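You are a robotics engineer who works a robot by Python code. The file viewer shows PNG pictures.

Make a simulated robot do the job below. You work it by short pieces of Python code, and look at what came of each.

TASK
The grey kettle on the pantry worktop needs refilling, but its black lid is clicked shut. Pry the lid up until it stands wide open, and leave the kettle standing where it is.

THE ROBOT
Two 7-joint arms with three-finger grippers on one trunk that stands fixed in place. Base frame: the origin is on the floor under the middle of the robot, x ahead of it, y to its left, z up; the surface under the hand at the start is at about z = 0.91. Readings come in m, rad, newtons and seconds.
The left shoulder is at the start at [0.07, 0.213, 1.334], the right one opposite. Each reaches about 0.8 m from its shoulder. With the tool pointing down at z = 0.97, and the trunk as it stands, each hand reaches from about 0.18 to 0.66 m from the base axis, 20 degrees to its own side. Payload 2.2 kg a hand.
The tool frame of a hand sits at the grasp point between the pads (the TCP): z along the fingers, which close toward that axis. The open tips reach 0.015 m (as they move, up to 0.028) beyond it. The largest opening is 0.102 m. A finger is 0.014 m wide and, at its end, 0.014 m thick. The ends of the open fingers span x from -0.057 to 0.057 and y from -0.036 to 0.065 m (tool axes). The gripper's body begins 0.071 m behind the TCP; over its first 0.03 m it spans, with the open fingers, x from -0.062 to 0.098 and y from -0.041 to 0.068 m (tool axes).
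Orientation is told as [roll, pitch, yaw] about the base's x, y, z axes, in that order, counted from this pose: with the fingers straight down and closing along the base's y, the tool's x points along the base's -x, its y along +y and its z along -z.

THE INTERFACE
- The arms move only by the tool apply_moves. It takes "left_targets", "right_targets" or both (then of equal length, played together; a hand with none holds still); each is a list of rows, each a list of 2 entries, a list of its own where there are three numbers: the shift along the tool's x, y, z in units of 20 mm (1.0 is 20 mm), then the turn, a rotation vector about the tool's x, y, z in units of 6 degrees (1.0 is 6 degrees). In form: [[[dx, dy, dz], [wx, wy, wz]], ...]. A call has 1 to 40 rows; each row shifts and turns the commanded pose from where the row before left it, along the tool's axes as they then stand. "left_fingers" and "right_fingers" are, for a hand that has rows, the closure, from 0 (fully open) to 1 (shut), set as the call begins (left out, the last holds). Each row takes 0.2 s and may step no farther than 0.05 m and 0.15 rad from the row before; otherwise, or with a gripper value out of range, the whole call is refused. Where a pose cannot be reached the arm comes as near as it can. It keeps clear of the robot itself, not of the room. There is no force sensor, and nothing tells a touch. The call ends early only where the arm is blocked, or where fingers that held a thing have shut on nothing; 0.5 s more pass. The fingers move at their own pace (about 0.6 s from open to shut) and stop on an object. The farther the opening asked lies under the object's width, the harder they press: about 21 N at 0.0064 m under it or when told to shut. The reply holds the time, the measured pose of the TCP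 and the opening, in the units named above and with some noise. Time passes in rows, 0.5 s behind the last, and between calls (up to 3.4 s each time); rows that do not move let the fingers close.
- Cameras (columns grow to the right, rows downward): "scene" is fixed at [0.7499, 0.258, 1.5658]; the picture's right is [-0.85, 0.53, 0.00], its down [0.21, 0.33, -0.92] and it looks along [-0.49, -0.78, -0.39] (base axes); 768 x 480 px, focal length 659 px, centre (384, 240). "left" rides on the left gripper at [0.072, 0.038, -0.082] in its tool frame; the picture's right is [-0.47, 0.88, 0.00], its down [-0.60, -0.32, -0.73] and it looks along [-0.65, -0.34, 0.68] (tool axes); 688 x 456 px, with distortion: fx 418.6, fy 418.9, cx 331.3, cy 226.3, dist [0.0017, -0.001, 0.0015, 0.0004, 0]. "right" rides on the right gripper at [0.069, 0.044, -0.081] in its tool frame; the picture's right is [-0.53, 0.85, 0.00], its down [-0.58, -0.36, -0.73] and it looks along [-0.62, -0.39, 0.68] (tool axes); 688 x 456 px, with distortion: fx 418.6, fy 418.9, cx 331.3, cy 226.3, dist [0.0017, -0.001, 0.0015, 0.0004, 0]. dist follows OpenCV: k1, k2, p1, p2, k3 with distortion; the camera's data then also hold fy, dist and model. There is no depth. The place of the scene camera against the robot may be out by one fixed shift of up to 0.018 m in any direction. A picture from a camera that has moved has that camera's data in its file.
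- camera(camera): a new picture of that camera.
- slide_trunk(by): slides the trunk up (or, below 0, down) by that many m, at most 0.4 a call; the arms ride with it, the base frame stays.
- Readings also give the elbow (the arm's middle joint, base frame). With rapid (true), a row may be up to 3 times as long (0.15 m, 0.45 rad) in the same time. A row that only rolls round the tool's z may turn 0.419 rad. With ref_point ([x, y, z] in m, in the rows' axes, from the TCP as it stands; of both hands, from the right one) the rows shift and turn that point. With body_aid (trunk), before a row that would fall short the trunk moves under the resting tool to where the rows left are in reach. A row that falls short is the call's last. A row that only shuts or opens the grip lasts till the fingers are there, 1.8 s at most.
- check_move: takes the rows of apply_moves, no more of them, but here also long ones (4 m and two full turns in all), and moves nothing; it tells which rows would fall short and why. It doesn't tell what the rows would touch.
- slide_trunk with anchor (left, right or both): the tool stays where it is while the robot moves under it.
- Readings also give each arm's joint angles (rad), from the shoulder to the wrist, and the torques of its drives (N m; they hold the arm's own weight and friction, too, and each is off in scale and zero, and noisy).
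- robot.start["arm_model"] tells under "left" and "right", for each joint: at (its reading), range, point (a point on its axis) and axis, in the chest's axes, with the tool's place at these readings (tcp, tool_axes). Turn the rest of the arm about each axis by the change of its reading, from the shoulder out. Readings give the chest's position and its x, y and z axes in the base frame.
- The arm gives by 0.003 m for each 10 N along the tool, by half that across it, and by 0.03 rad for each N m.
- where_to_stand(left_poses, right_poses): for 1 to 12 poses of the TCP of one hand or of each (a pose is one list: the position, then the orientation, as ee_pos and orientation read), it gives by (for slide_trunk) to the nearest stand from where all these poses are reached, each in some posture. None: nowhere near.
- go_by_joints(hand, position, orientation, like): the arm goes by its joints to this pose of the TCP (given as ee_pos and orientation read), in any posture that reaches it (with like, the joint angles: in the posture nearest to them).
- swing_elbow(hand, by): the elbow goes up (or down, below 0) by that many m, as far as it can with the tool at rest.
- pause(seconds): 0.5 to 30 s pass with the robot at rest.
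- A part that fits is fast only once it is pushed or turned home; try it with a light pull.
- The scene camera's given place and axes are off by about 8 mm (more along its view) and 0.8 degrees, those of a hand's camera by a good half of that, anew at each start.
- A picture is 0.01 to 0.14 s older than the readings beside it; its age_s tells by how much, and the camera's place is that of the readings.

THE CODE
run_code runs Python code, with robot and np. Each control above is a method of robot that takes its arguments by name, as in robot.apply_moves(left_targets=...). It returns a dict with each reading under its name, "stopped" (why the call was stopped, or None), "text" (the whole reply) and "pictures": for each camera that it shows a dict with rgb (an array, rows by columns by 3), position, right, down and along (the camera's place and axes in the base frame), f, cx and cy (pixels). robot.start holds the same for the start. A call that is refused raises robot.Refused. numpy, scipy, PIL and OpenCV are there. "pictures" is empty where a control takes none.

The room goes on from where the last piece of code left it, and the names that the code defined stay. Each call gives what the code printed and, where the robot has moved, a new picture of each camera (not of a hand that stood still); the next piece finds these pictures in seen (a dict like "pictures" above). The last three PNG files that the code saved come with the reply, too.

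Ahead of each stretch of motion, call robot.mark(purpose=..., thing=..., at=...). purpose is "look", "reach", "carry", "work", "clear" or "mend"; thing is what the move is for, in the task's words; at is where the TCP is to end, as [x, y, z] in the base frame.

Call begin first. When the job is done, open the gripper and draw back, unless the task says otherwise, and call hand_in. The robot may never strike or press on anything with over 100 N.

Request:
begin()

```text
The code runs in /workdir/runs/start0.
time_s: 0.0
left_ee_pos: [0.3458, -0.0504, 1.4218]
left_orientation: [-0.002, 0.0, 0.002]
left_grip_width: 0.1002
left_joint angles: [2.147, 0.033, -1.216, 1.363, -1.03, 1.995, -1.585]
left_joint torques: [11.93, 4.28, 4.97, -2.01, -0.06, 0.09, 0.0]
left_elbow: [0.3185, 0.1974, 1.5092]
right_ee_pos: [0.3473, -0.395, 1.3595]
right_orientation: [-0.001, 0.001, -0.002]
right_grip_width: 0.0998
right_joint angles: [0.073, 2.145, 0.279, 1.787, 2.218, -1.749, 0.339]
right_joint torques: [7.96, 9.89, 7.65, -2.58, 0.09, -0.15, -0.02]
right_elbow: [0.0858, -0.4641, 1.5053]
trunk travel left (down, up): [-0.872, 0.068]
chest position: [0.0003, 0.0008, 1.3341]
chest axes: [[1.0, -0.0002, 0.0], [0.0002, 1.0, 0.0], [0.0, 0.0, 1.0]]
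at 0 s; pictures: scene, right, left
```

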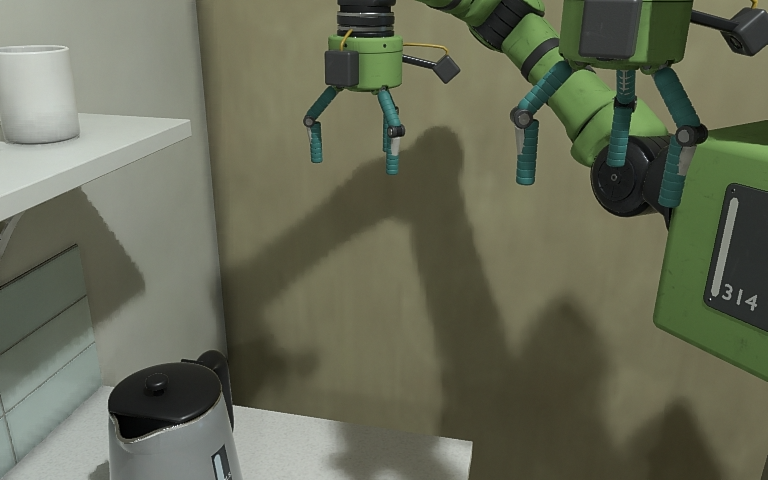

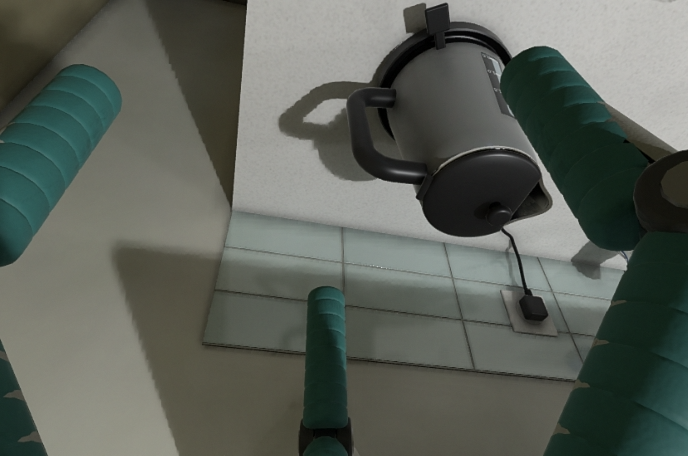

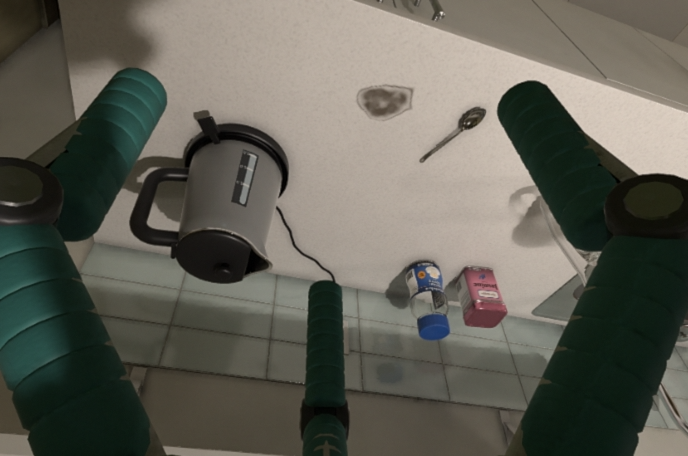

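```python
from PIL import Image
import cv2
P=robot.start['pictures']
for k,v in P.items():
    print(k,{a:b for a,b in v.items() if a!='rgb'})
print({k:v for k,v in robot.start.items() if k not in('pictures',)})
def crop(p,box,s,name):
    im=Image.fromarray(np.asarray(p['rgb']).astype(np.uint8)).crop(box)
    im=im.resize((im.width*s,im.height*s),Image.BICUBIC); im.save(name)
crop(P['scene'],(80,330,260,480),6,'a.png')
crop(P['right'],(330,0,580,250),4,'b.png')
crop(P['left'],(115,95,315,295),5,'c.png')
```

```text
scene {'position': array([0.7499, 0.258 , 1.5658]), 'right': array([-0.8494,  0.5277,  0.    ]), 'down': array([ 0.2055,  0.3308, -0.921 ]), 'along': array([-0.486 , -0.7824, -0.3895]), 'f': 659.4, 'cx': 384.0, 'cy': 240.0, 'age_s': 0.065}
right {'position': array([ 0.2784, -0.3509,  1.442 ]), 'right': array([ 5.359e-01,  8.443e-01, -5.000e-04]), 'down': array([ 0.5761, -0.3653,  0.7312]), 'along': array([ 0.6172, -0.3922, -0.6821]), 'f': 418.6, 'cx': 331.3, 'cy': 226.3, 'fy': 418.9, 'dist': array([ 0.0017, -0.001 ,  0.0015,  0.0004,  0.    ]), 'model': 'radial', 'age_s': 0.043}
left {'position': array([ 0.2729, -0.0109,  1.5043]), 'right': array([ 4.655e-01,  8.850e-01, -5.000e-04]), 'down': array([ 0.6047, -0.3177,  0.7304]), 'along': array([ 0.6463, -0.3403, -0.683 ]), 'f': 418.6, 'cx': 331.3, 'cy': 226.3, 'fy': 418.9, 'dist': array([ 0.0017, -0.001 ,  0.0015,  0.0004,  0.    ]), 'model': 'radial', 'age_s': 0.028}
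{'stopped': None, 'text': 'time_s: 0.0\nleft_ee_pos: [0.3458, -0.0504, 1.4218]\nleft_orientation: [-0.002, 0.0, 0.002]\nleft_grip_width: 0.1002\nleft_joint angles: [2.147, 0.033, -1.216, 1.363, -1.03, 1.995, -1.585]\nleft_joint torques: [11.93, 4.28, 4.97, -2.01, -0.06, 0.09, 0.0]\nleft_elbow: [0.3185, 0.1974, 1.5092]\nright_ee_pos: [0.3473, -0.395, 1.3595]\nright_orientation: [-0.001, 0.001, -0.002]\nright_grip_width: 0.0998\nright_joint angles: [0.073, 2.145, 0.279, 1.787, 2.218, -1.749, 0.339]\nright_joint torques: [7.96, 9.89, 7.65, -2.58, 0.09, -0.15, -0.02]\nright_elbow: [0.0858, -0.4641, 1.5053]\ntrunk travel left (down, up): [-0.872, 0.068]\nchest position: [0.0003, 0.0008, 1.3341]\nchest axes: [[1.0, -0.0002, 0.0], [0.0002, 1.0, 0.0], [0.0, 0.0, 1.0]]', 'time_s': 0.0, 'left_ee_pos': [0.3458, -0.0504, 1.4218], 'left_orientation': [-0.002, 0.0, 0.002], 'left_grip_width': 0.1002, 'left_joint angles': [2.147, 0.033, -1.216, 1.363, -1.03, 1.995, -1.585], 'left_joint torques': [11.93, 4.28, 4.97, -2.01, -0.06, 0.09, 0.0], 'left_elbow': [0.3185, 0.1974, 1.5092], 'right_ee_pos': [0.3473, -0.395, 1.3595], 'right_orientation': [-0.001, 0.001, -0.002], 'right_grip_width': 0.0998, 'right_joint angles': [0.073, 2.145, 0.279, 1.787, 2.218, -1.749, 0.339], 'right_joint torques': [7.96, 9.89, 7.65, -2.58, 0.09, -0.15, -0.02], 'right_elbow': [0.0858, -0.4641, 1.5053], 'trunk travel left (down, up)': [-0.872, 0.068], 'chest position': [0.0003, 0.0008, 1.3341], 'chest axes': [[1.0, -0.0002, 0.0], [0.0002, 1.0, 0.0], [0.0, 0.0, 1.0]], 'arm_model': {'left': {'at': [2.14728, 0.03334, -1.21702, 1.36328, -1.02887, 1.99561, -1.58441], 'range': [[-1.15192, 2.96706], [-0.40143, 2.56563], [-2.56563, 2.56563], [0.03491, 2.51327], [-2.86234, 2.86234], [-2.00713, 2.00713], [-3.00197, 3.00197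]], 'point': [[0.07, 0.1462, 0.0], [0.07, 0.2133, 0.0], [0.1458, 0.2163, 0.0493], [0.318, 0.1964, 0.1732], [0.3438, 0.1217, 0.2235], [0.3463, -0.0507, 0.3016], [0.3463, -0.0507, 0.2466]], 'axis': [[0.0, -1.0, 0.0], [-0.5451, 0.0, 0.8383], [-0.8379, -0.0333, -0.5448], [0.5211, -0.3462, -0.7802], [-0.0134, 0.9106, -0.413], [0.9999, 0.0148, 0.0002], [-0.0002, 0.001, 1.0]], 'slides': [False, False, False, False, False, False, False], 'tcp': [0.3463, -0.0509, 0.0881], 'tool_axes': [[-1.0, -0.0012, -0.0002], [-0.0012, 1.0, -0.001], [0.0002, -0.001, -1.0]]}, 'right': {'at': [0.07383, 2.14484, 0.27855, 1.78739, 2.21814, -1.74899, 0.33877], 'range': [[-1.15192, 2.96706], [-0.40143, 2.56563], [-2.56563, 2.56563], [0.03491, 2.51327], [-2.86234, 2.86234], [-2.00713, 2.00713], [-3.00197, 3.00197]], 'point': [[0.07, -0.1463, 0.0], [0.07, -0.2133, 0.0], [0.0664, -0.2893, 0.049], [0.085, -0.4623, 0.172], [0.1724, -0.4559, 0.2048], [0.3482, -0.3941, 0.2385], [0.3482, -0.3941, 0.1835]], 'axis': [[0.0, -1.0, 0.0], [-0.9973, 0.0, -0.0737], [-0.04, -0.8398, 0.5415], [-0.3337, 0.522, 0.7849], [0.9284, 0.3263, 0.1777], [0.3315, -0.9434, 0.0002], [0.0005, 0.0, -1.0]], 'slides': [False, False, False, False, False, False, False], 'tcp': [0.3483, -0.3941, 0.025], 'tool_axes': [[-1.0, 0.0007, -0.0005], [0.0007, 1.0, 0.0], [0.0005, 0.0, -1.0]]}}}
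at 0 s; pictures: a.png, b.png, c.png
```

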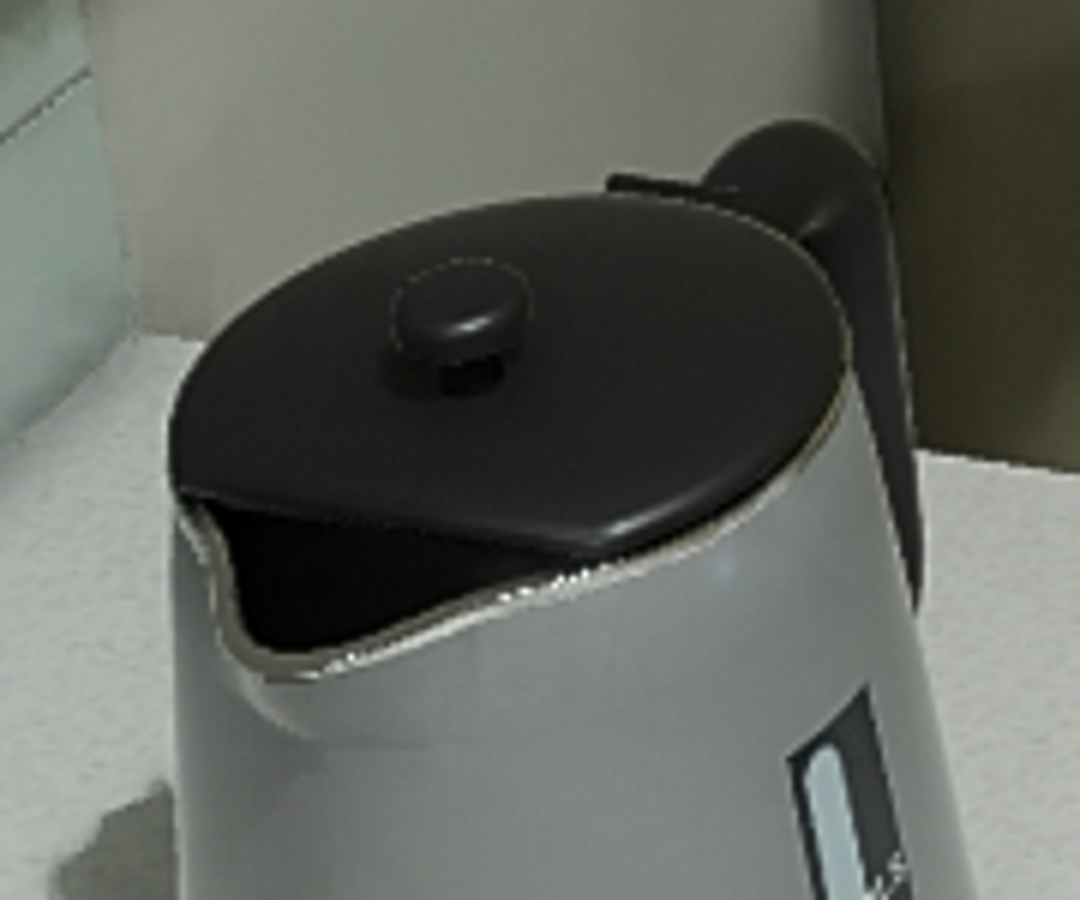

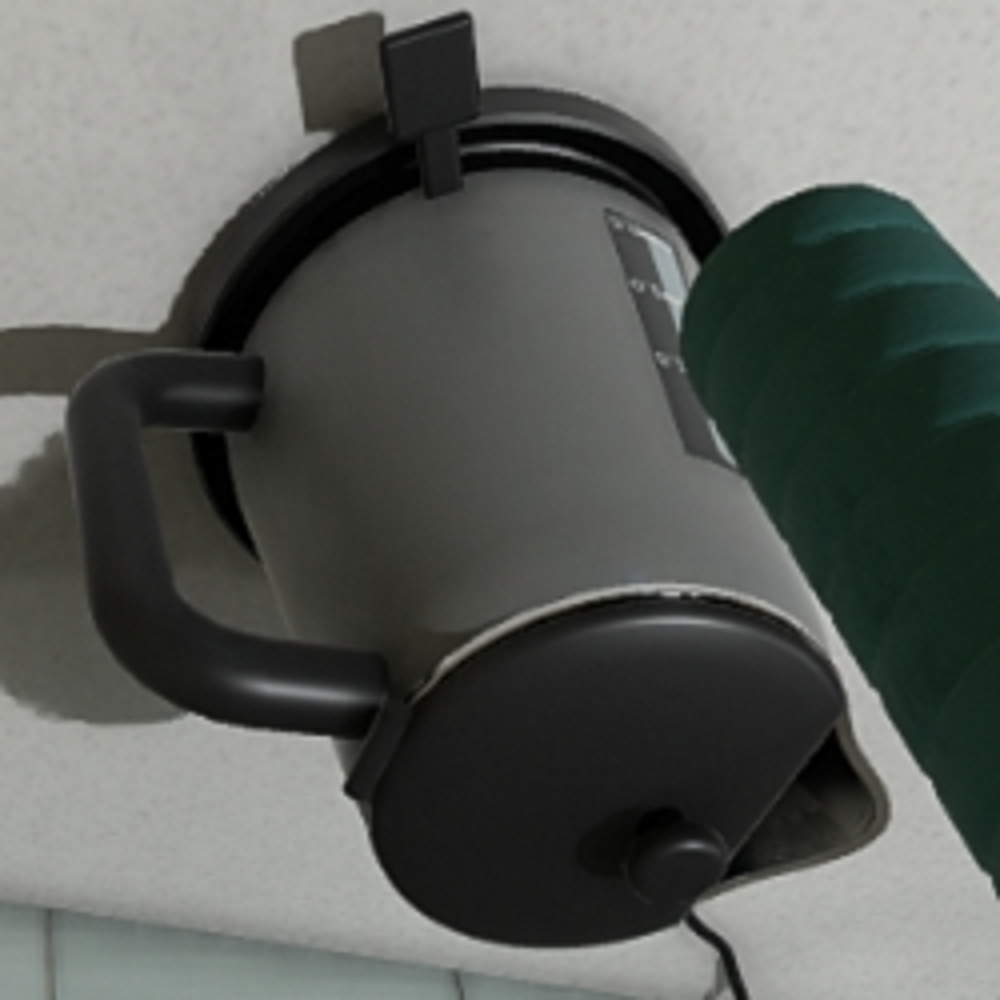

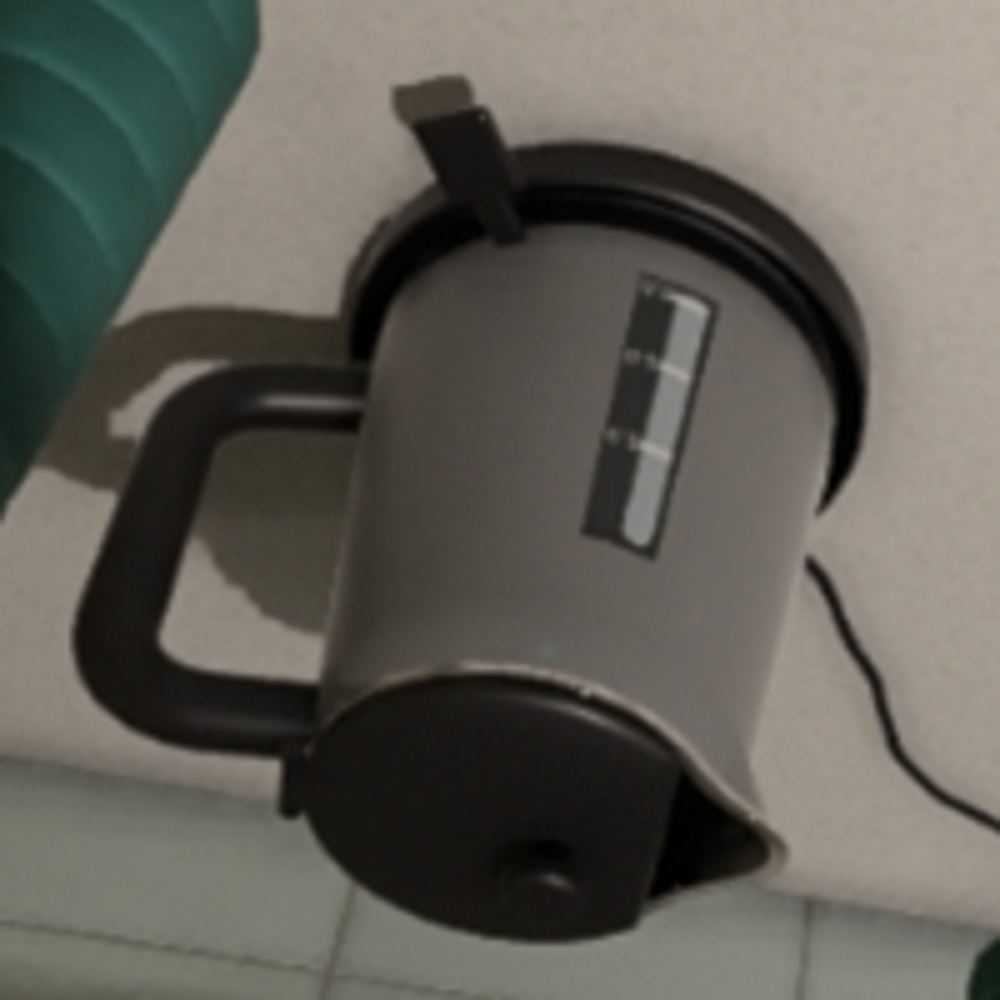

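```python
def ray(p,u,v):
    f=p['f'];fy=p.get('fy',f)
    if 'dist' in p:
        K=np.array([[f,0,p['cx']],[0,fy,p['cy']],[0,0,1]])
        x,y=cv2.undistortPoints(np.array([[[u,v]]],float),K,np.array(p['dist']))[0,0]
    else: x,y=(u-p['cx'])/f,(v-p['cy'])/fy
    d=np.array(p['along'])+x*np.array(p['right'])+y*np.array(p['down'])
    return np.array(p['position']),d/np.linalg.norm(d)
def proj(p,X):
    d=np.array(X)-p['position']; z=d@p['along']
    return np.stack([p['cx']+p['f']*(d@p['right'])/z,p['cy']+p.get('fy',p['f'])*(d@p['down'])/z],-1)
def tri(obs):
    A=np.zeros((3,3));b=np.zeros(3)
    for p,u,v in obs:
        o,d=ray(p,u,v);M=np.eye(3)-np.outer(d,d);A+=M;b+=M@o
    X=np.linalg.solve(A,b)
    return X,[np.round(proj(p,X)-[u,v],1) for p,u,v in obs]
def onz(p,u,v,z):
    o,d=ray(p,u,v);return o+d*(z-o[2])/d[2]
S=lambda u,v:(P['scene'],80+u/6-.5,330+v/6-.5)
R=lambda u,v:(P['right'],330+u/4-.5,v/4-.5)
L=lambda u,v:(P['left'],115+u/5-.5,95+v/5-.5)
np.set_printoptions(precision=4,suppress=True)
for n,o in dict(knob=[S(461,295),R(680,868),L(541,890)],spout=[S(262,676),R(888,825),L(785,860)],cn=[S(600,545),R(843,708),L(680,760)],cf=[S(178,490),L(636,928)],hf=[S(612,180),R(350,792),L(290,812)],hn=[R(398,703),L(295,745)],
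   gauge1=[S(868,686),R(686,452),L(583,532)],gauge2=[S(790,758),L(655,560)],g0=[R(606,210),L(641,272)],sw=[R(468,14),L(487,107)],sw2=[R(383,42),L(414,125)]).items():
    print(n,*tri(o))
    if len(o)==3: print('   hands only',*tri(o[1:]))
for k in P:
    im=np.asarray(P[k]['rgb']).astype(float)
    Image.fromarray((255*(im/255)**0.55).astype(np.uint8)).resize((im.shape[1]*2,im.shape[0]*2),Image.BICUBIC).save(k+'.png')
```

```text
knob [ 0.6361 -0.3767  1.1421] [array([8.5, 5.6]), array([-4.7,  6.2]), array([2., 3.])]
   hands only [ 0.6241 -0.3697  1.1468] [array([-0.1,  0.1]), array([ 0. , -0.1])]
spout [ 0.6845 -0.3265  1.1143] [array([10.1,  5.1]), array([-5.4,  7.4]), array([2.5, 1.9])]
   hands only [ 0.6686 -0.32    1.1219] [array([0.2, 1.3]), array([-0.2, -1. ])]
cn [ 0.6283 -0.3264  1.118 ] [array([8.8, 5. ]), array([-4.8,  6.3]), array([1.7, 2.8])]
   hands only [ 0.6174 -0.3208  1.1227] [array([-0. ,  0.2]), array([-0. , -0.2])]
cf [ 0.6926 -0.3959  1.1124] [array([1.9, 3.3]), array([-1.1,  2.4])]
hf [ 0.5939 -0.4445  1.1146] [array([6.5, 4.8]), array([-2.7,  7.2]), array([1. , 1.2])]
   hands only [ 0.5848 -0.4373  1.1186] [array([0.6, 2. ]), array([-0.4, -1.5])]
hn [ 0.5625 -0.4144  1.1191] [array([0.6, 2. ]), array([-0.4, -1.5])]
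gauge1 [ 0.5808 -0.3365  1.0597] [array([9.2, 4.1]), array([-4.4,  8.9]), array([1.5, 1.4])]
   hands only [ 0.5695 -0.33    1.0672] [array([0.7, 2. ]), array([-0.5, -1.5])]
gauge2 [ 0.6043 -0.3345  1.055 ] [array([2.9, 4. ]), array([-1.7,  3.3])]
g0 [ 0.5585 -0.3208  0.962 ] [array([0.9, 2.2]), array([-0.8, -1.9])]
sw [ 0.4942 -0.3346  0.9457] [array([1.4, 3.2]), array([-1.4, -2.7])]
sw2 [ 0.4879 -0.3574  0.9474] [array([1.5, 3.3]), array([-1.5, -2.7])]
at 0 s; pictures: scene.png, right.png, left.png
```

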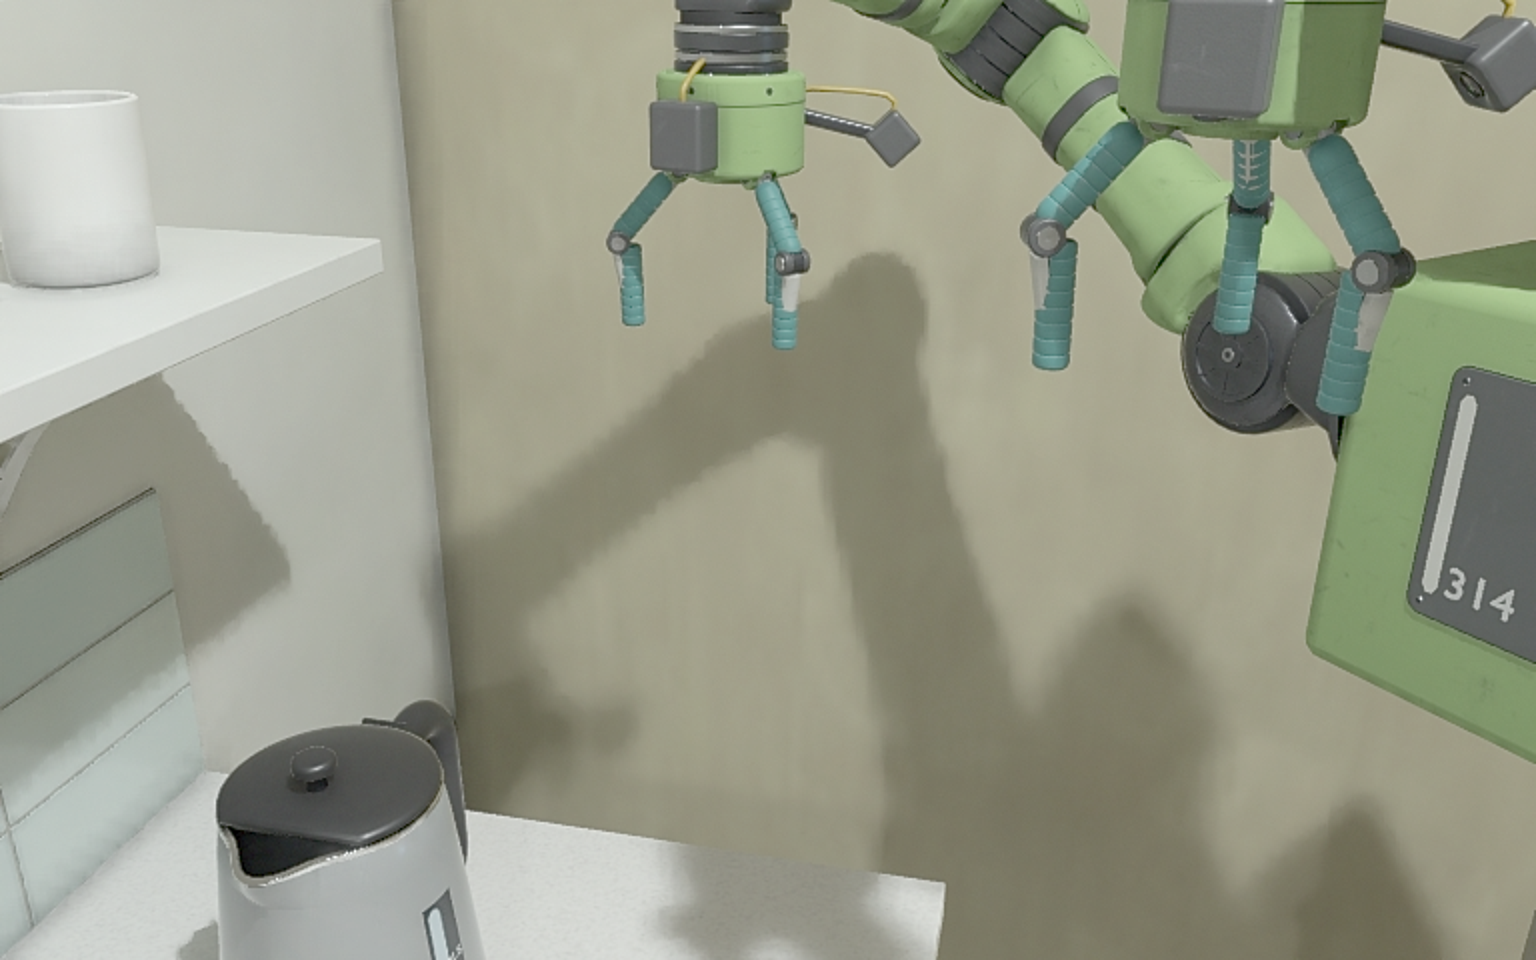

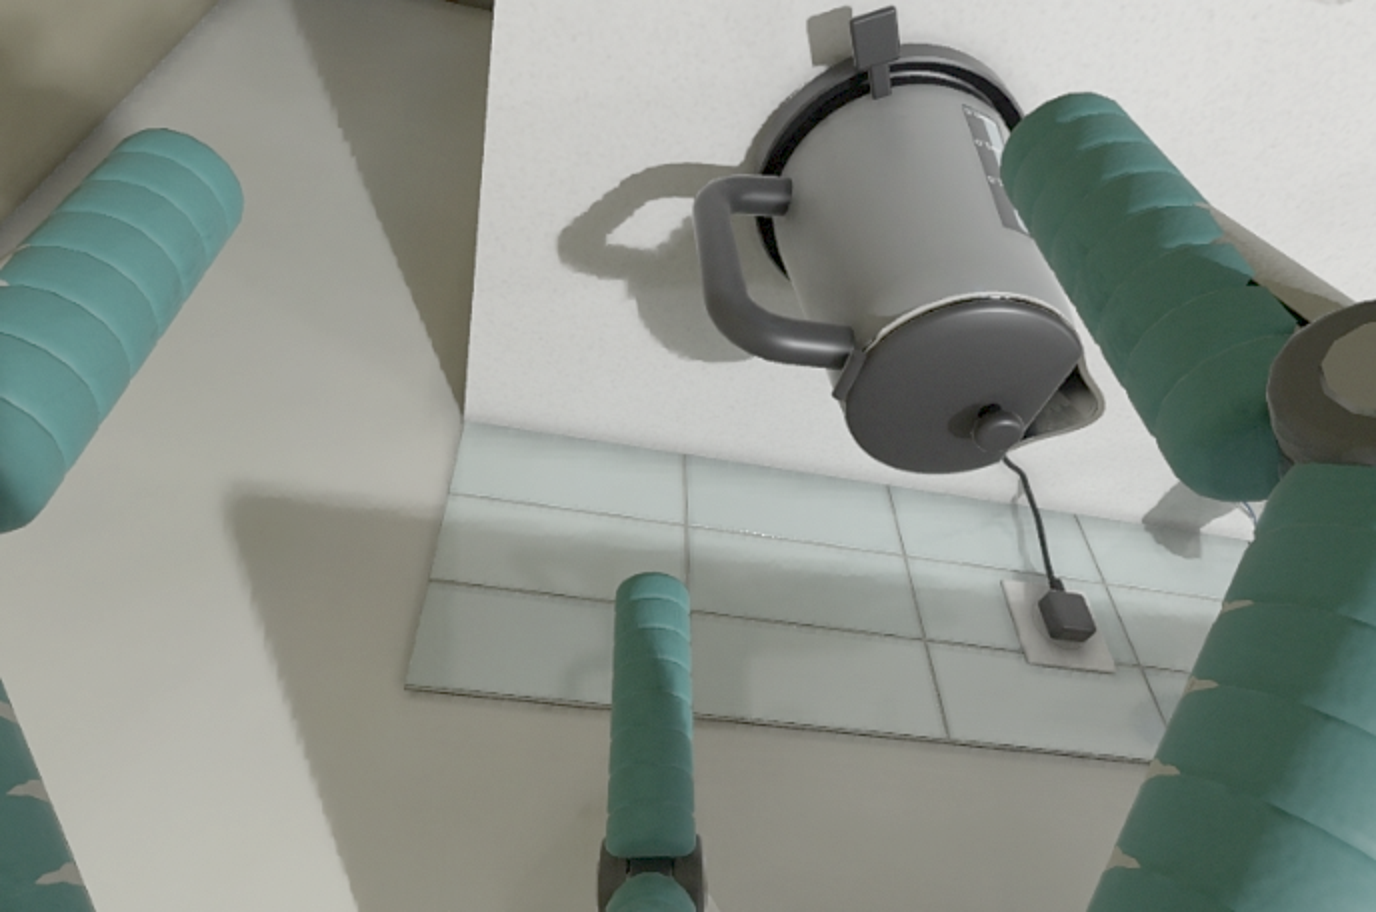

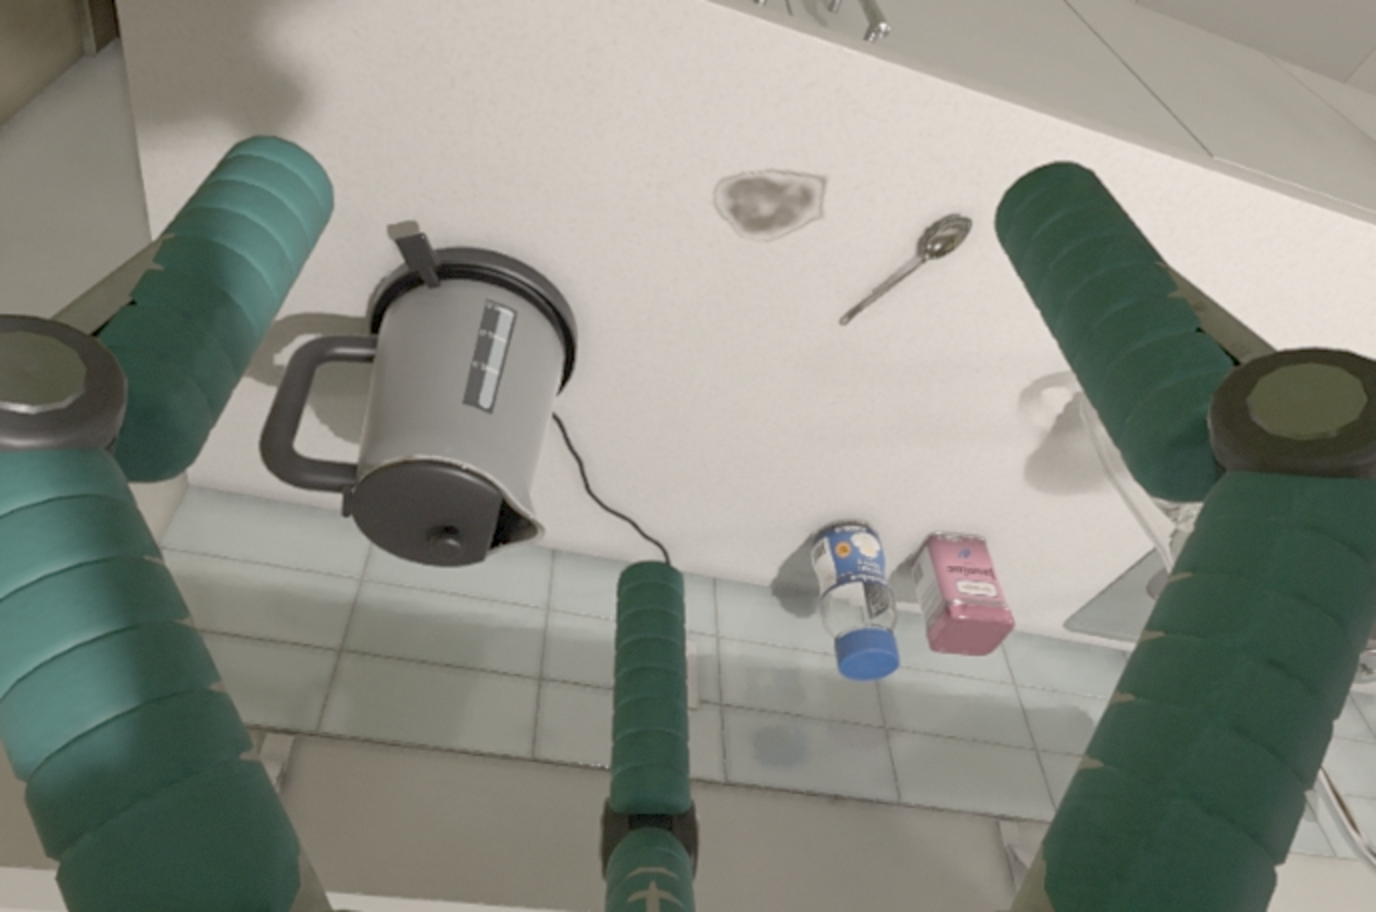

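```python
r,l,s=P['right'],P['left'],P['scene']
print('wall base', onz(r,232,210,.91),onz(r,620,269,.91),onz(l,95,242,.91),onz(l,400,297,.91))
print('corner',*tri([(r,232,210),(l,94,242),(s,103,385.5)]))
print('corner',*tri([(r,232,210),(l,94,242)]))
print('front corner',onz(s,472,441,.91), onz(l,360,2,.91),onz(l,686,111,.91))
# shelf front-bottom edge: planes from scene and left
def plane(p,a,b):
    o,d1=ray(p,*a);_,d2=ray(p,*b);n=np.cross(d1,d2);n/=np.linalg.norm(n);return n,n@o
n,c=plane(l,(0,433),(250,452))
for uv in [(191,135),(0,222)]:
    o,d=ray(s,*uv);print('shelf',o+d*(c-n@o)/(n@d))
print('handle top root',*tri([R(385,690),L(318,722)]))
print('handle corner',*tri([R(150,640),L(128,690)]))
print('handle low corner',*tri([R(115,395),L(205,400)]))
crop(l,(0,330,688,456),2,'a.png')
# finger tips as the model has them
from scipy.spatial.transform import Rotation as Rot
R0=np.diag([-1.,1,-1])
def Rof(o): return Rot.from_euler('xyz',o).as_matrix()@R0
def oof(Rm): return Rot.from_matrix(Rm@R0.T).as_euler('xyz')
for h in('left','right'):
    p=np.array(robot.start[h+'_ee_pos']);Rm=Rof(robot.start[h+'_orientation'])
    for a in(90,210,330):
        X=p+Rm@np.array([.0575*np.cos(np.radians(a)),.0575*np.sin(np.radians(a)),.015])
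        print(h,a,proj(s,X),proj(P[h],X))
crop(s,(290,100,420,190),8,'b.png')
crop(s,(500,100,720,220),6,'c.png')
```

```text
wall base [ 0.6285 -0.7839  0.91  ] [ 1.1914 -0.2179  0.91  ] [ 0.6408 -0.7829  0.91  ] [ 1.148  -0.2749  0.91  ]
corner [ 0.6559 -0.8175  0.8798] [array([-0.9,  4.2]), array([ 1.1, -1.7]), array([2.4, 1.2])]
corner [ 0.6413 -0.7955  0.8989] [array([1. , 2.3]), array([-0.8, -2.1])]
front corner [ 0.2247 -0.34    0.91  ] [ 0.4685 -0.0713  0.91  ] [0.8592 0.3225 0.91  ]
shelf [ 0.5097 -0.6218  1.3499]
shelf [ 0.7518 -0.4289  1.338 ]
handle top root [ 0.5706 -0.4187  1.1027] [array([0.6, 1.8]), array([-0.4, -1.3])]
handle corner [ 0.5378 -0.4679  1.0902] [array([2.2, 5.6]), array([-1.7, -4.2])]
handle low corner [ 0.5251 -0.4671  0.9783] [array([1. , 2.2]), array([-1. , -1.8])]
left 90 [689.845  211.6825] [525.1746  97.8472]
left 210 [546.9538 189.7735] [323.5046 287.536 ]
left 330 [634.4405 169.4572] [132.8267  84.6214]
right 90 [408.3651 173.1222] [526.0375  79.2242]
right 210 [333.9221 161.4579] [336.3111 285.2363]
right 330 [403.3344 149.8708] [130.5482  94.0805]
at 0 s; pictures: a.png, b.png, c.png
```

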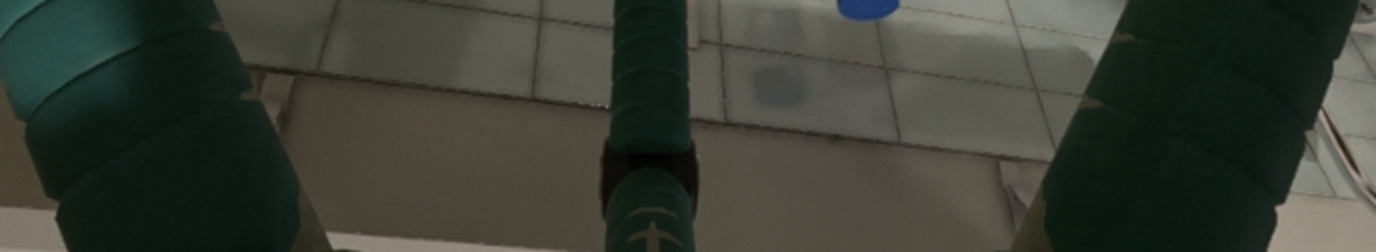

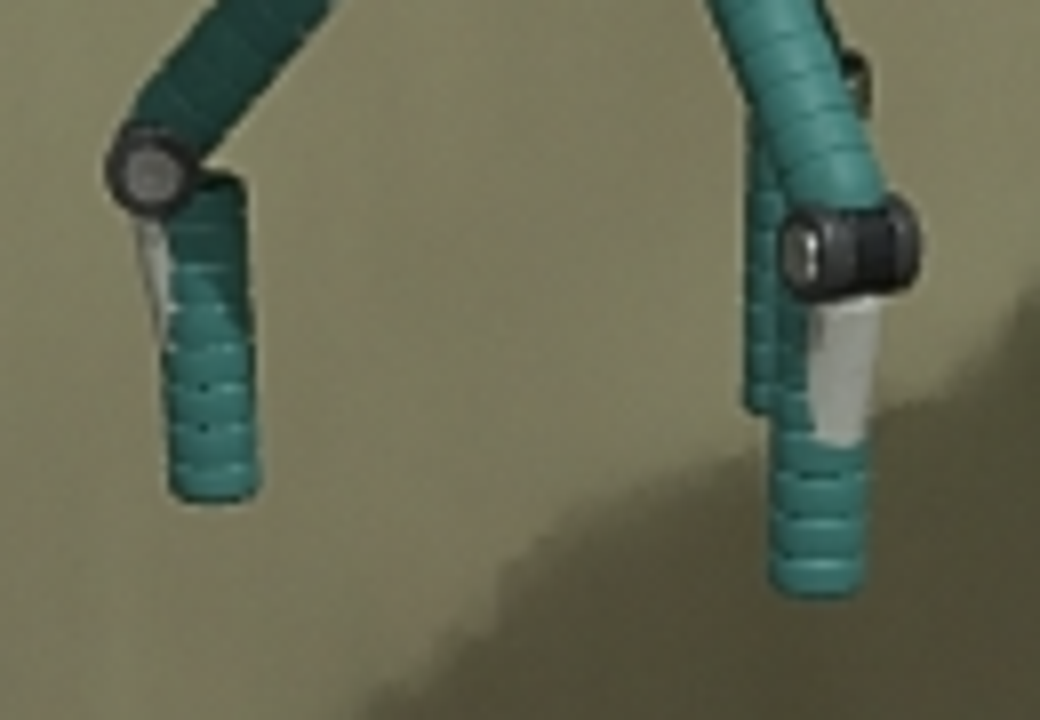

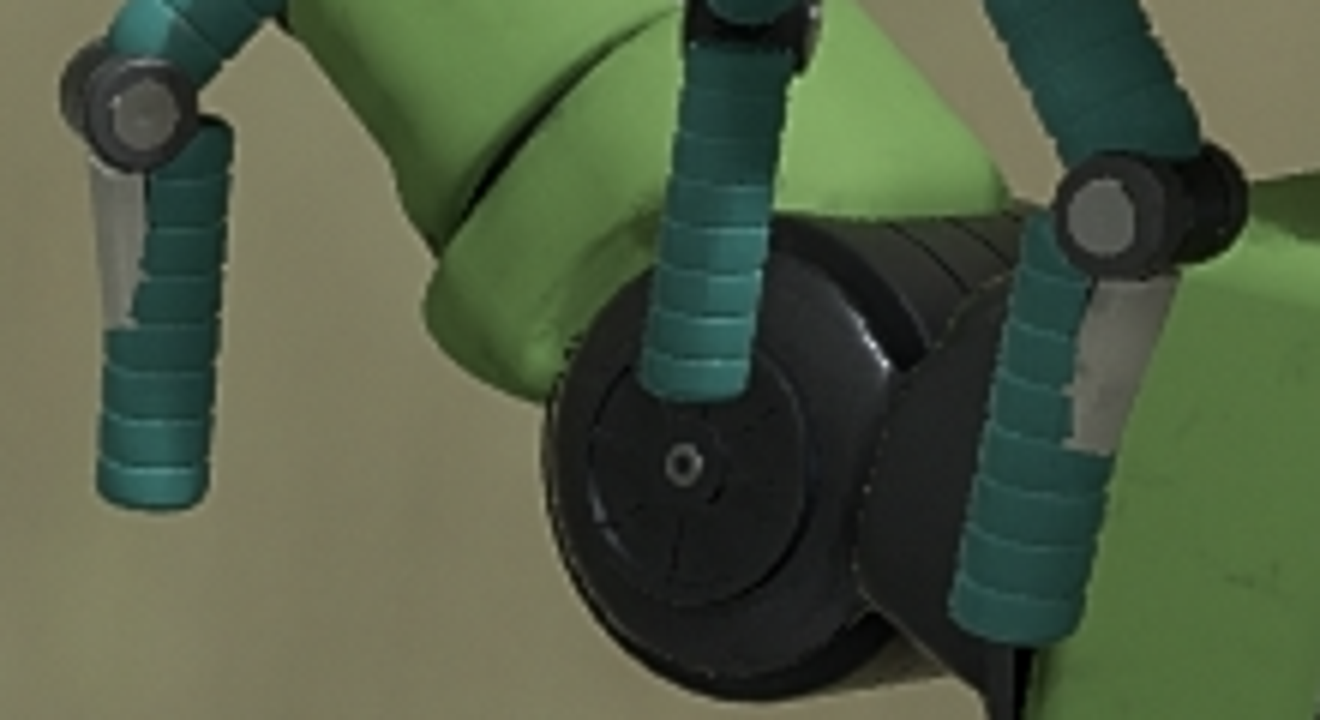

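```python
from scipy.optimize import least_squares
def corr(p,x):
    A=np.stack([p['right'],p['down'],p['along']],1)
    q=dict(p);q['position']=p['position']+A@x[:3]
    B=A@Rot.from_rotvec(x[3:6]).as_matrix()
    q['right'],q['down'],q['along']=B.T
    return q
def tip(h,a,st=robot.start,rad=.0575,z=.015):
    return np.array(st[h+'_ee_pos'])+Rof(st[h+'_orientation'])@np.array([rad*np.cos(np.radians(a)),rad*np.sin(np.radians(a)),z])
known=[('scene',s,tip('right',210),(316.3,161.3),1),('scene',s,tip('right',90),(391.6,172.9),1),('scene',s,tip('right',330),(387.4,150.1),1.5),
('scene',s,tip('left',210),(524.8,182.3),1.5),('scene',s,tip('left',330),(615.2,164.5),1.5),('scene',s,tip('left',90),(668.5,203.7),1.5),
('right',r,tip('right',210,z=.013),(325.5,298),5),('right',r,tip('right',90,z=.013),(534,78),5),('right',r,tip('right',330,z=.013),(87,98),5),
('left',l,tip('left',210,z=.013),(324.5,292),5),('left',l,tip('left',90,z=.013),(527,109),5),('left',l,tip('left',330,z=.013),(136,97),5)]
for c,p,X,uv,sg in known: print(c,proj(p,X)-uv)
crop(r,(0,30,200,280),4,'a.png');crop(r,(480,30,688,280),4,'b.png')
```

```text
scene [17.6221  0.1579]
scene [16.7651  0.2222]
scene [15.9344 -0.2292]
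scene [22.1538  7.4735]
scene [19.2405  4.9572]
scene [21.345   7.9825]
right [10.8565 -8.6127]
right [-5.3648  5.245 ]
right [40.957   0.1847]
left [-1.0526 -0.3195]
left [ 0.6801 -7.0508]
left [-5.7871 -8.3402]
at 0 s; pictures: a.png, b.png
```

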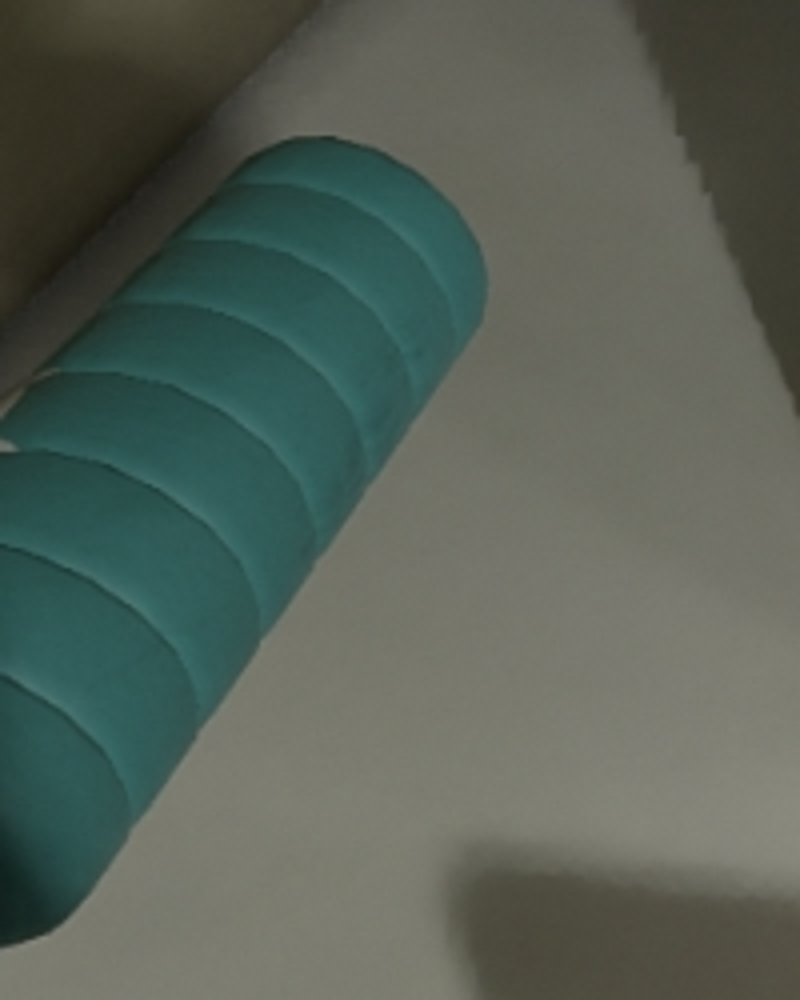

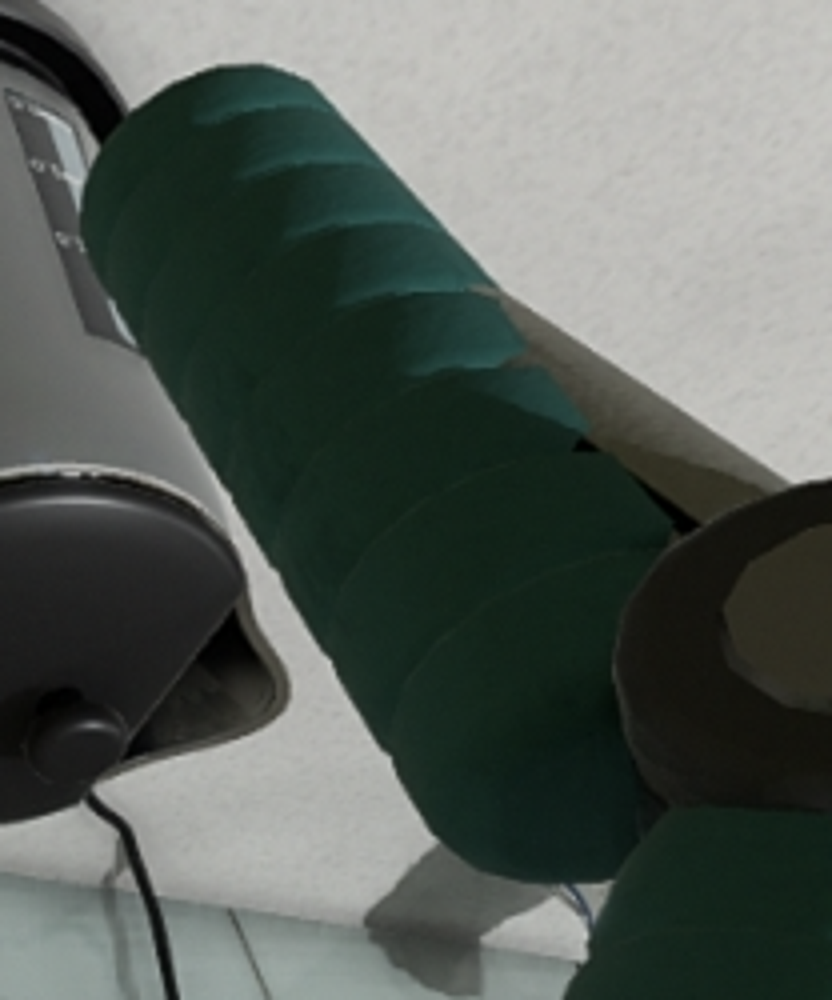

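```python
A_=lambda u,v:(u/4-.5,30+v/4-.5);B_=lambda u,v:(480+u/4-.5,30+v/4-.5);H_=lambda u,v:(u/2-.5,v/2-.5)
edges={'right':{330:[A_(*q) for q in[(486,315),(400,440),(262,640),(135,828),(225,182),(170,245),(115,303),(52,365)]],
 90:[B_(*q) for q in[(90,262),(145,355),(280,575),(390,750),(320,95),(430,215),(490,283)]],
 210:[H_(*q) for q in[(615,600),(610,830),(689,595),(693,830)]]},
 'left':{330:[H_(*q) for q in[(331,210),(200,460),(230,152),(168,236)]],90:[H_(*q) for q in[(998,232),(1140,475),(1100,180),(1160,260)]],210:[H_(*q) for q in[(618,585),(611,790),(684,585),(688,790)]]}}
sides={'right':{330:[1,1,1,1,-1,-1,-1,-1],90:[-1,-1,-1,-1,1,1,1],210:[-1,-1,1,1]},'left':{330:[1,1,-1,-1],90:[-1,-1,1,1],210:[-1,-1,1,1]}}
feat=dict(knob=[S(461,295),R(680,868),L(541,890)],spout=[S(262,676),R(888,825),L(785,860)],cn=[S(600,545),R(843,708),L(680,760)],cf=[S(178,490),L(636,928)],hf=[S(612,180),R(350,792),L(290,812)],hn=[R(398,703),L(295,745)],
   gauge1=[S(868,686),R(686,452),L(583,532)],gauge2=[S(790,758),L(655,560)],g0=[R(606,210),L(641,272)],sw=[R(468,14),L(487,107)],sw2=[R(383,42),L(414,125)],corner=[(r,231.5,210),(l,93.5,242),(s,102.5,385)])
nm={id(r):'right',id(l):'left',id(s):'scene'}
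def cams(x): return {'scene':corr(s,x[:6]),'right':corr(r,x[6:12]),'left':corr(l,x[12:18])}
def res(x,v=False):
    C=cams(x);o=[]
    o+=list(x[:6]/[.012,.012,.016,.012,.012,.012])
    for i in(6,12): o+=list(x[i:i+6]/[.004,.004,.007,.007,.007,.007])
    for c,p,X,uv,sg in known[:6]: o+=list((proj(C[c],X)-uv)/sg)
    for h in edges:
        zt=Rof(robot.start[h+'_orientation'])[:,2]
        for a in edges[h]:
            for uv,sd in zip(edges[h][a],sides[h][a]):
                oo,d=ray(C[h],*uv);n=np.cross(d,zt);n/=np.linalg.norm(n)
                e=(tip(h,a,rad=.0572)-oo)@n+sd*.007
                if v: print(h,a,round(e*1000,2),end='; ')
                o.append(e/.0004)
    for h,vv in(('right',286),('left',280.5)):
        o.append((proj(C[h],tip(h,210,rad=.0572-.006,z=.0145))[1]-vv)/2.5)
    for i,(k,ob) in enumerate(feat.items()):
        X=x[18+3*i:21+3*i]
        e=[proj(C[nm[id(p)]],X)-[u,w] for p,u,w in ob]
        if v: print(k,X,np.round(e,1).tolist())
        o+=list(np.ravel(e)/.8)
    return np.array(o)
x0=np.r_[np.zeros(18),np.ravel([tri(o)[0] for o in feat.values()])]
sol=least_squares(res,x0,x_scale=.01);res(sol.x,True);print(sol.cost,sol.x[:18].reshape(3,6))
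cal={'scene':sol.x[:6],'right':sol.x[6:12],'left':sol.x[12:18]};C=cams(sol.x)
n,c=plane(C['left'],(0,433),(250,452))
for uv in [(191,135),(0,222)]:
    o,d=ray(C['scene'],*uv);X=o+d*(c-n@o)/(n@d);print('shelf',X,X@[.707,-.707,0])
for uv in[(10,110),(100,8)]:
    o,d=ray(C['right'],*uv);n=np.array([.707,-.707,0]);print('room corner',o+d*(1.01-n@o)/(n@d))
```

```text
right 330 0.09; right 330 0.33; right 330 0.65; right 330 0.81; right 330 -0.34; right 330 -0.46; right 330 -0.43; right 330 -0.28; right 90 0.05; right 90 -0.1; right 90 -0.56; right 90 -0.92; right 90 0.57; right 90 0.33; right 90 0.27; right 210 -0.05; right 210 -0.78; right 210 0.2; right 210 0.61; left 330 0.51; left 330 0.61; left 330 -0.58; left 330 -0.64; left 90 -0.33; left 90 -1.55; left 90 0.61; left 90 0.51; left 210 -0.15; left 210 -0.35; left 210 0.52; left 210 0.73; knob [ 0.6207 -0.3676  1.1471] [[0.6, 0.7], [-0.2, -0.1], [-0.0, 1.2]]
spout [ 0.6686 -0.3189  1.1183] [[0.6, 0.1], [-0.4, 0.8], [0.8, -0.3]]
cn [ 0.6137 -0.3193  1.1229] [[-0.6, -0.1], [0.2, -1.1], [-0.5, 0.9]]
cf [ 0.6711 -0.3759  1.121 ] [[-0.3, -0.5], [0.3, -0.8]]
hf [ 0.578  -0.4316  1.1226] [[0.1, 0.7], [0.4, 0.5], [-1.0, -0.0]]
hn [ 0.5586 -0.4106  1.1203] [[0.1, 0.2], [-0.1, -0.2]]
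gauge1 [ 0.5671 -0.3284  1.0672] [[-0.2, 0.1], [0.2, -0.2], [-0.4, 0.1]]
gauge2 [ 0.5856 -0.316   1.0677] [[0.1, 0.1], [-0.1, 0.1]]
g0 [ 0.5578 -0.3191  0.9603] [[-0.1, -0.2], [0.1, 0.3]]
sw [ 0.4941 -0.333   0.9438] [[0.0, 0.0], [-0.0, -0.1]]
sw2 [ 0.4876 -0.3554  0.9461] [[0.1, 0.1], [-0.1, -0.1]]
corner [ 0.6317 -0.7767  0.9073] [[-0.2, 0.4], [0.5, -0.7], [-0.0, -0.4]]
49.165606767135685 [[ 0.0128  0.0165  0.0077  0.0212  0.0104 -0.0094]
 [ 0.0034 -0.0009  0.0103  0.0042  0.0044 -0.001 ]
 [-0.001   0.0015 -0.0025  0.0091  0.0019  0.0023]]
shelf [ 0.5014 -0.5717  1.3573] 0.7587089731648656
shelf [ 0.7324 -0.3427  1.354 ] 0.7600969198328996
room corner [ 0.3234 -1.1052  0.7177]
room corner [ 0.3087 -1.1199  0.2003]
at 0 s; pictures: none, as the robot has not moved
```

```python
from scipy.spatial.transform import Slerp
hd=np.radians(45.4);U=np.array([np.cos(hd),np.sin(hd),0]);Aa=np.array([-U[1],U[0],0]);Z=np.array([0,0,1.])
KN=np.array([.6207,-.3676,1.147]);HG=np.array([.5683,-.4211,1.121])
def rows_of(p,Rm,poses):
    out=[]
    for q,Q in poses:
        out.append([list(map(float,Rm.T@(q-p)/.02)),list(map(float,Rot.from_matrix(Rm.T@Q).as_rotvec()/np.radians(6)))]);p,Rm=q,Q
    return out
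def line(p,Rm,q,Q,n,ease=True):
    sl=Slerp([0,1],Rot.from_matrix([Rm,Q]));t=np.arange(1,n+1)/n
    if ease:t=np.clip(t*t*(3-2*t),0,1)
    return [(p+(q-p)*k,sl(k).as_matrix()) for k in t]
def arc(p,Rm,angs,H=None):
    H=HG if H is None else H
    o=[]
    for a in angs:
        M=Rot.from_rotvec(-Aa*np.radians(a)).as_matrix();o.append((H+M@(p-H),M@Rm))
    return o
p0=np.array(robot.start['right_ee_pos']);Q0=Rof(robot.start['right_orientation'])
for tilt in(10,13,16):
    RG=Rot.from_rotvec(U*np.radians(-tilt)).as_matrix()@Rof([0,0,np.radians(-14.6)])
    G=KN-Z*.005-RG[:,2]*(.0275-.008)
    pre=G-RG[:,2]*.045
    poses=line(p0,Q0,pre,RG,12)+line(pre,RG,G,RG,2)+arc(G,RG,np.arange(7.5,113,7.5))
    poses.append((poses[-1][0]-poses[-1][1][:,2]*.045,poses[-1][1]))
    print(tilt,RG[:,2],G,poses[-2][0])
    print(robot.check_move(right_targets=rows_of(p0,Q0,poses))['text'])
```

```text
10 [ 0.1236 -0.1219 -0.9848] [ 0.6183 -0.3652  1.1612] [ 0.5195 -0.4654  1.1748]
right hand would fall short: row 24, 25, 26, 27, 28, 29 (row 24: joint 1, 5 at its end (1 is at the shoulder); short by 0.009 m and 0.105 rad; another posture of the arm reaches the last pose; with body_aid the robot looks for a place from which the rows are in reach)
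13 [ 0.1602 -0.158  -0.9744] [ 0.6176 -0.3645  1.161 ] [ 0.5189 -0.4646  1.1749]
right hand would fall short: row 24, 25, 26, 27, 28, 29 (row 24: joint 1, 5 at its end (1 is at the shoulder); short by 0.006 m and 0.07 rad; another posture of the arm reaches the last pose; with body_aid the robot looks for a place from which the rows are in reach)
16 [ 0.1963 -0.1935 -0.9613] [ 0.6169 -0.3638  1.1607] [ 0.5184 -0.4637  1.175 ]
right hand would fall short: row 24, 25, 26, 27, 28, 29 (row 24: joint 1, 5 at its end (1 is at the shoulder); short by 0.005 m and 0.052 rad; another posture of the arm reaches the last pose; with body_aid the robot looks for a place from which the rows are in reach)
at 0 s; pictures: scene
```

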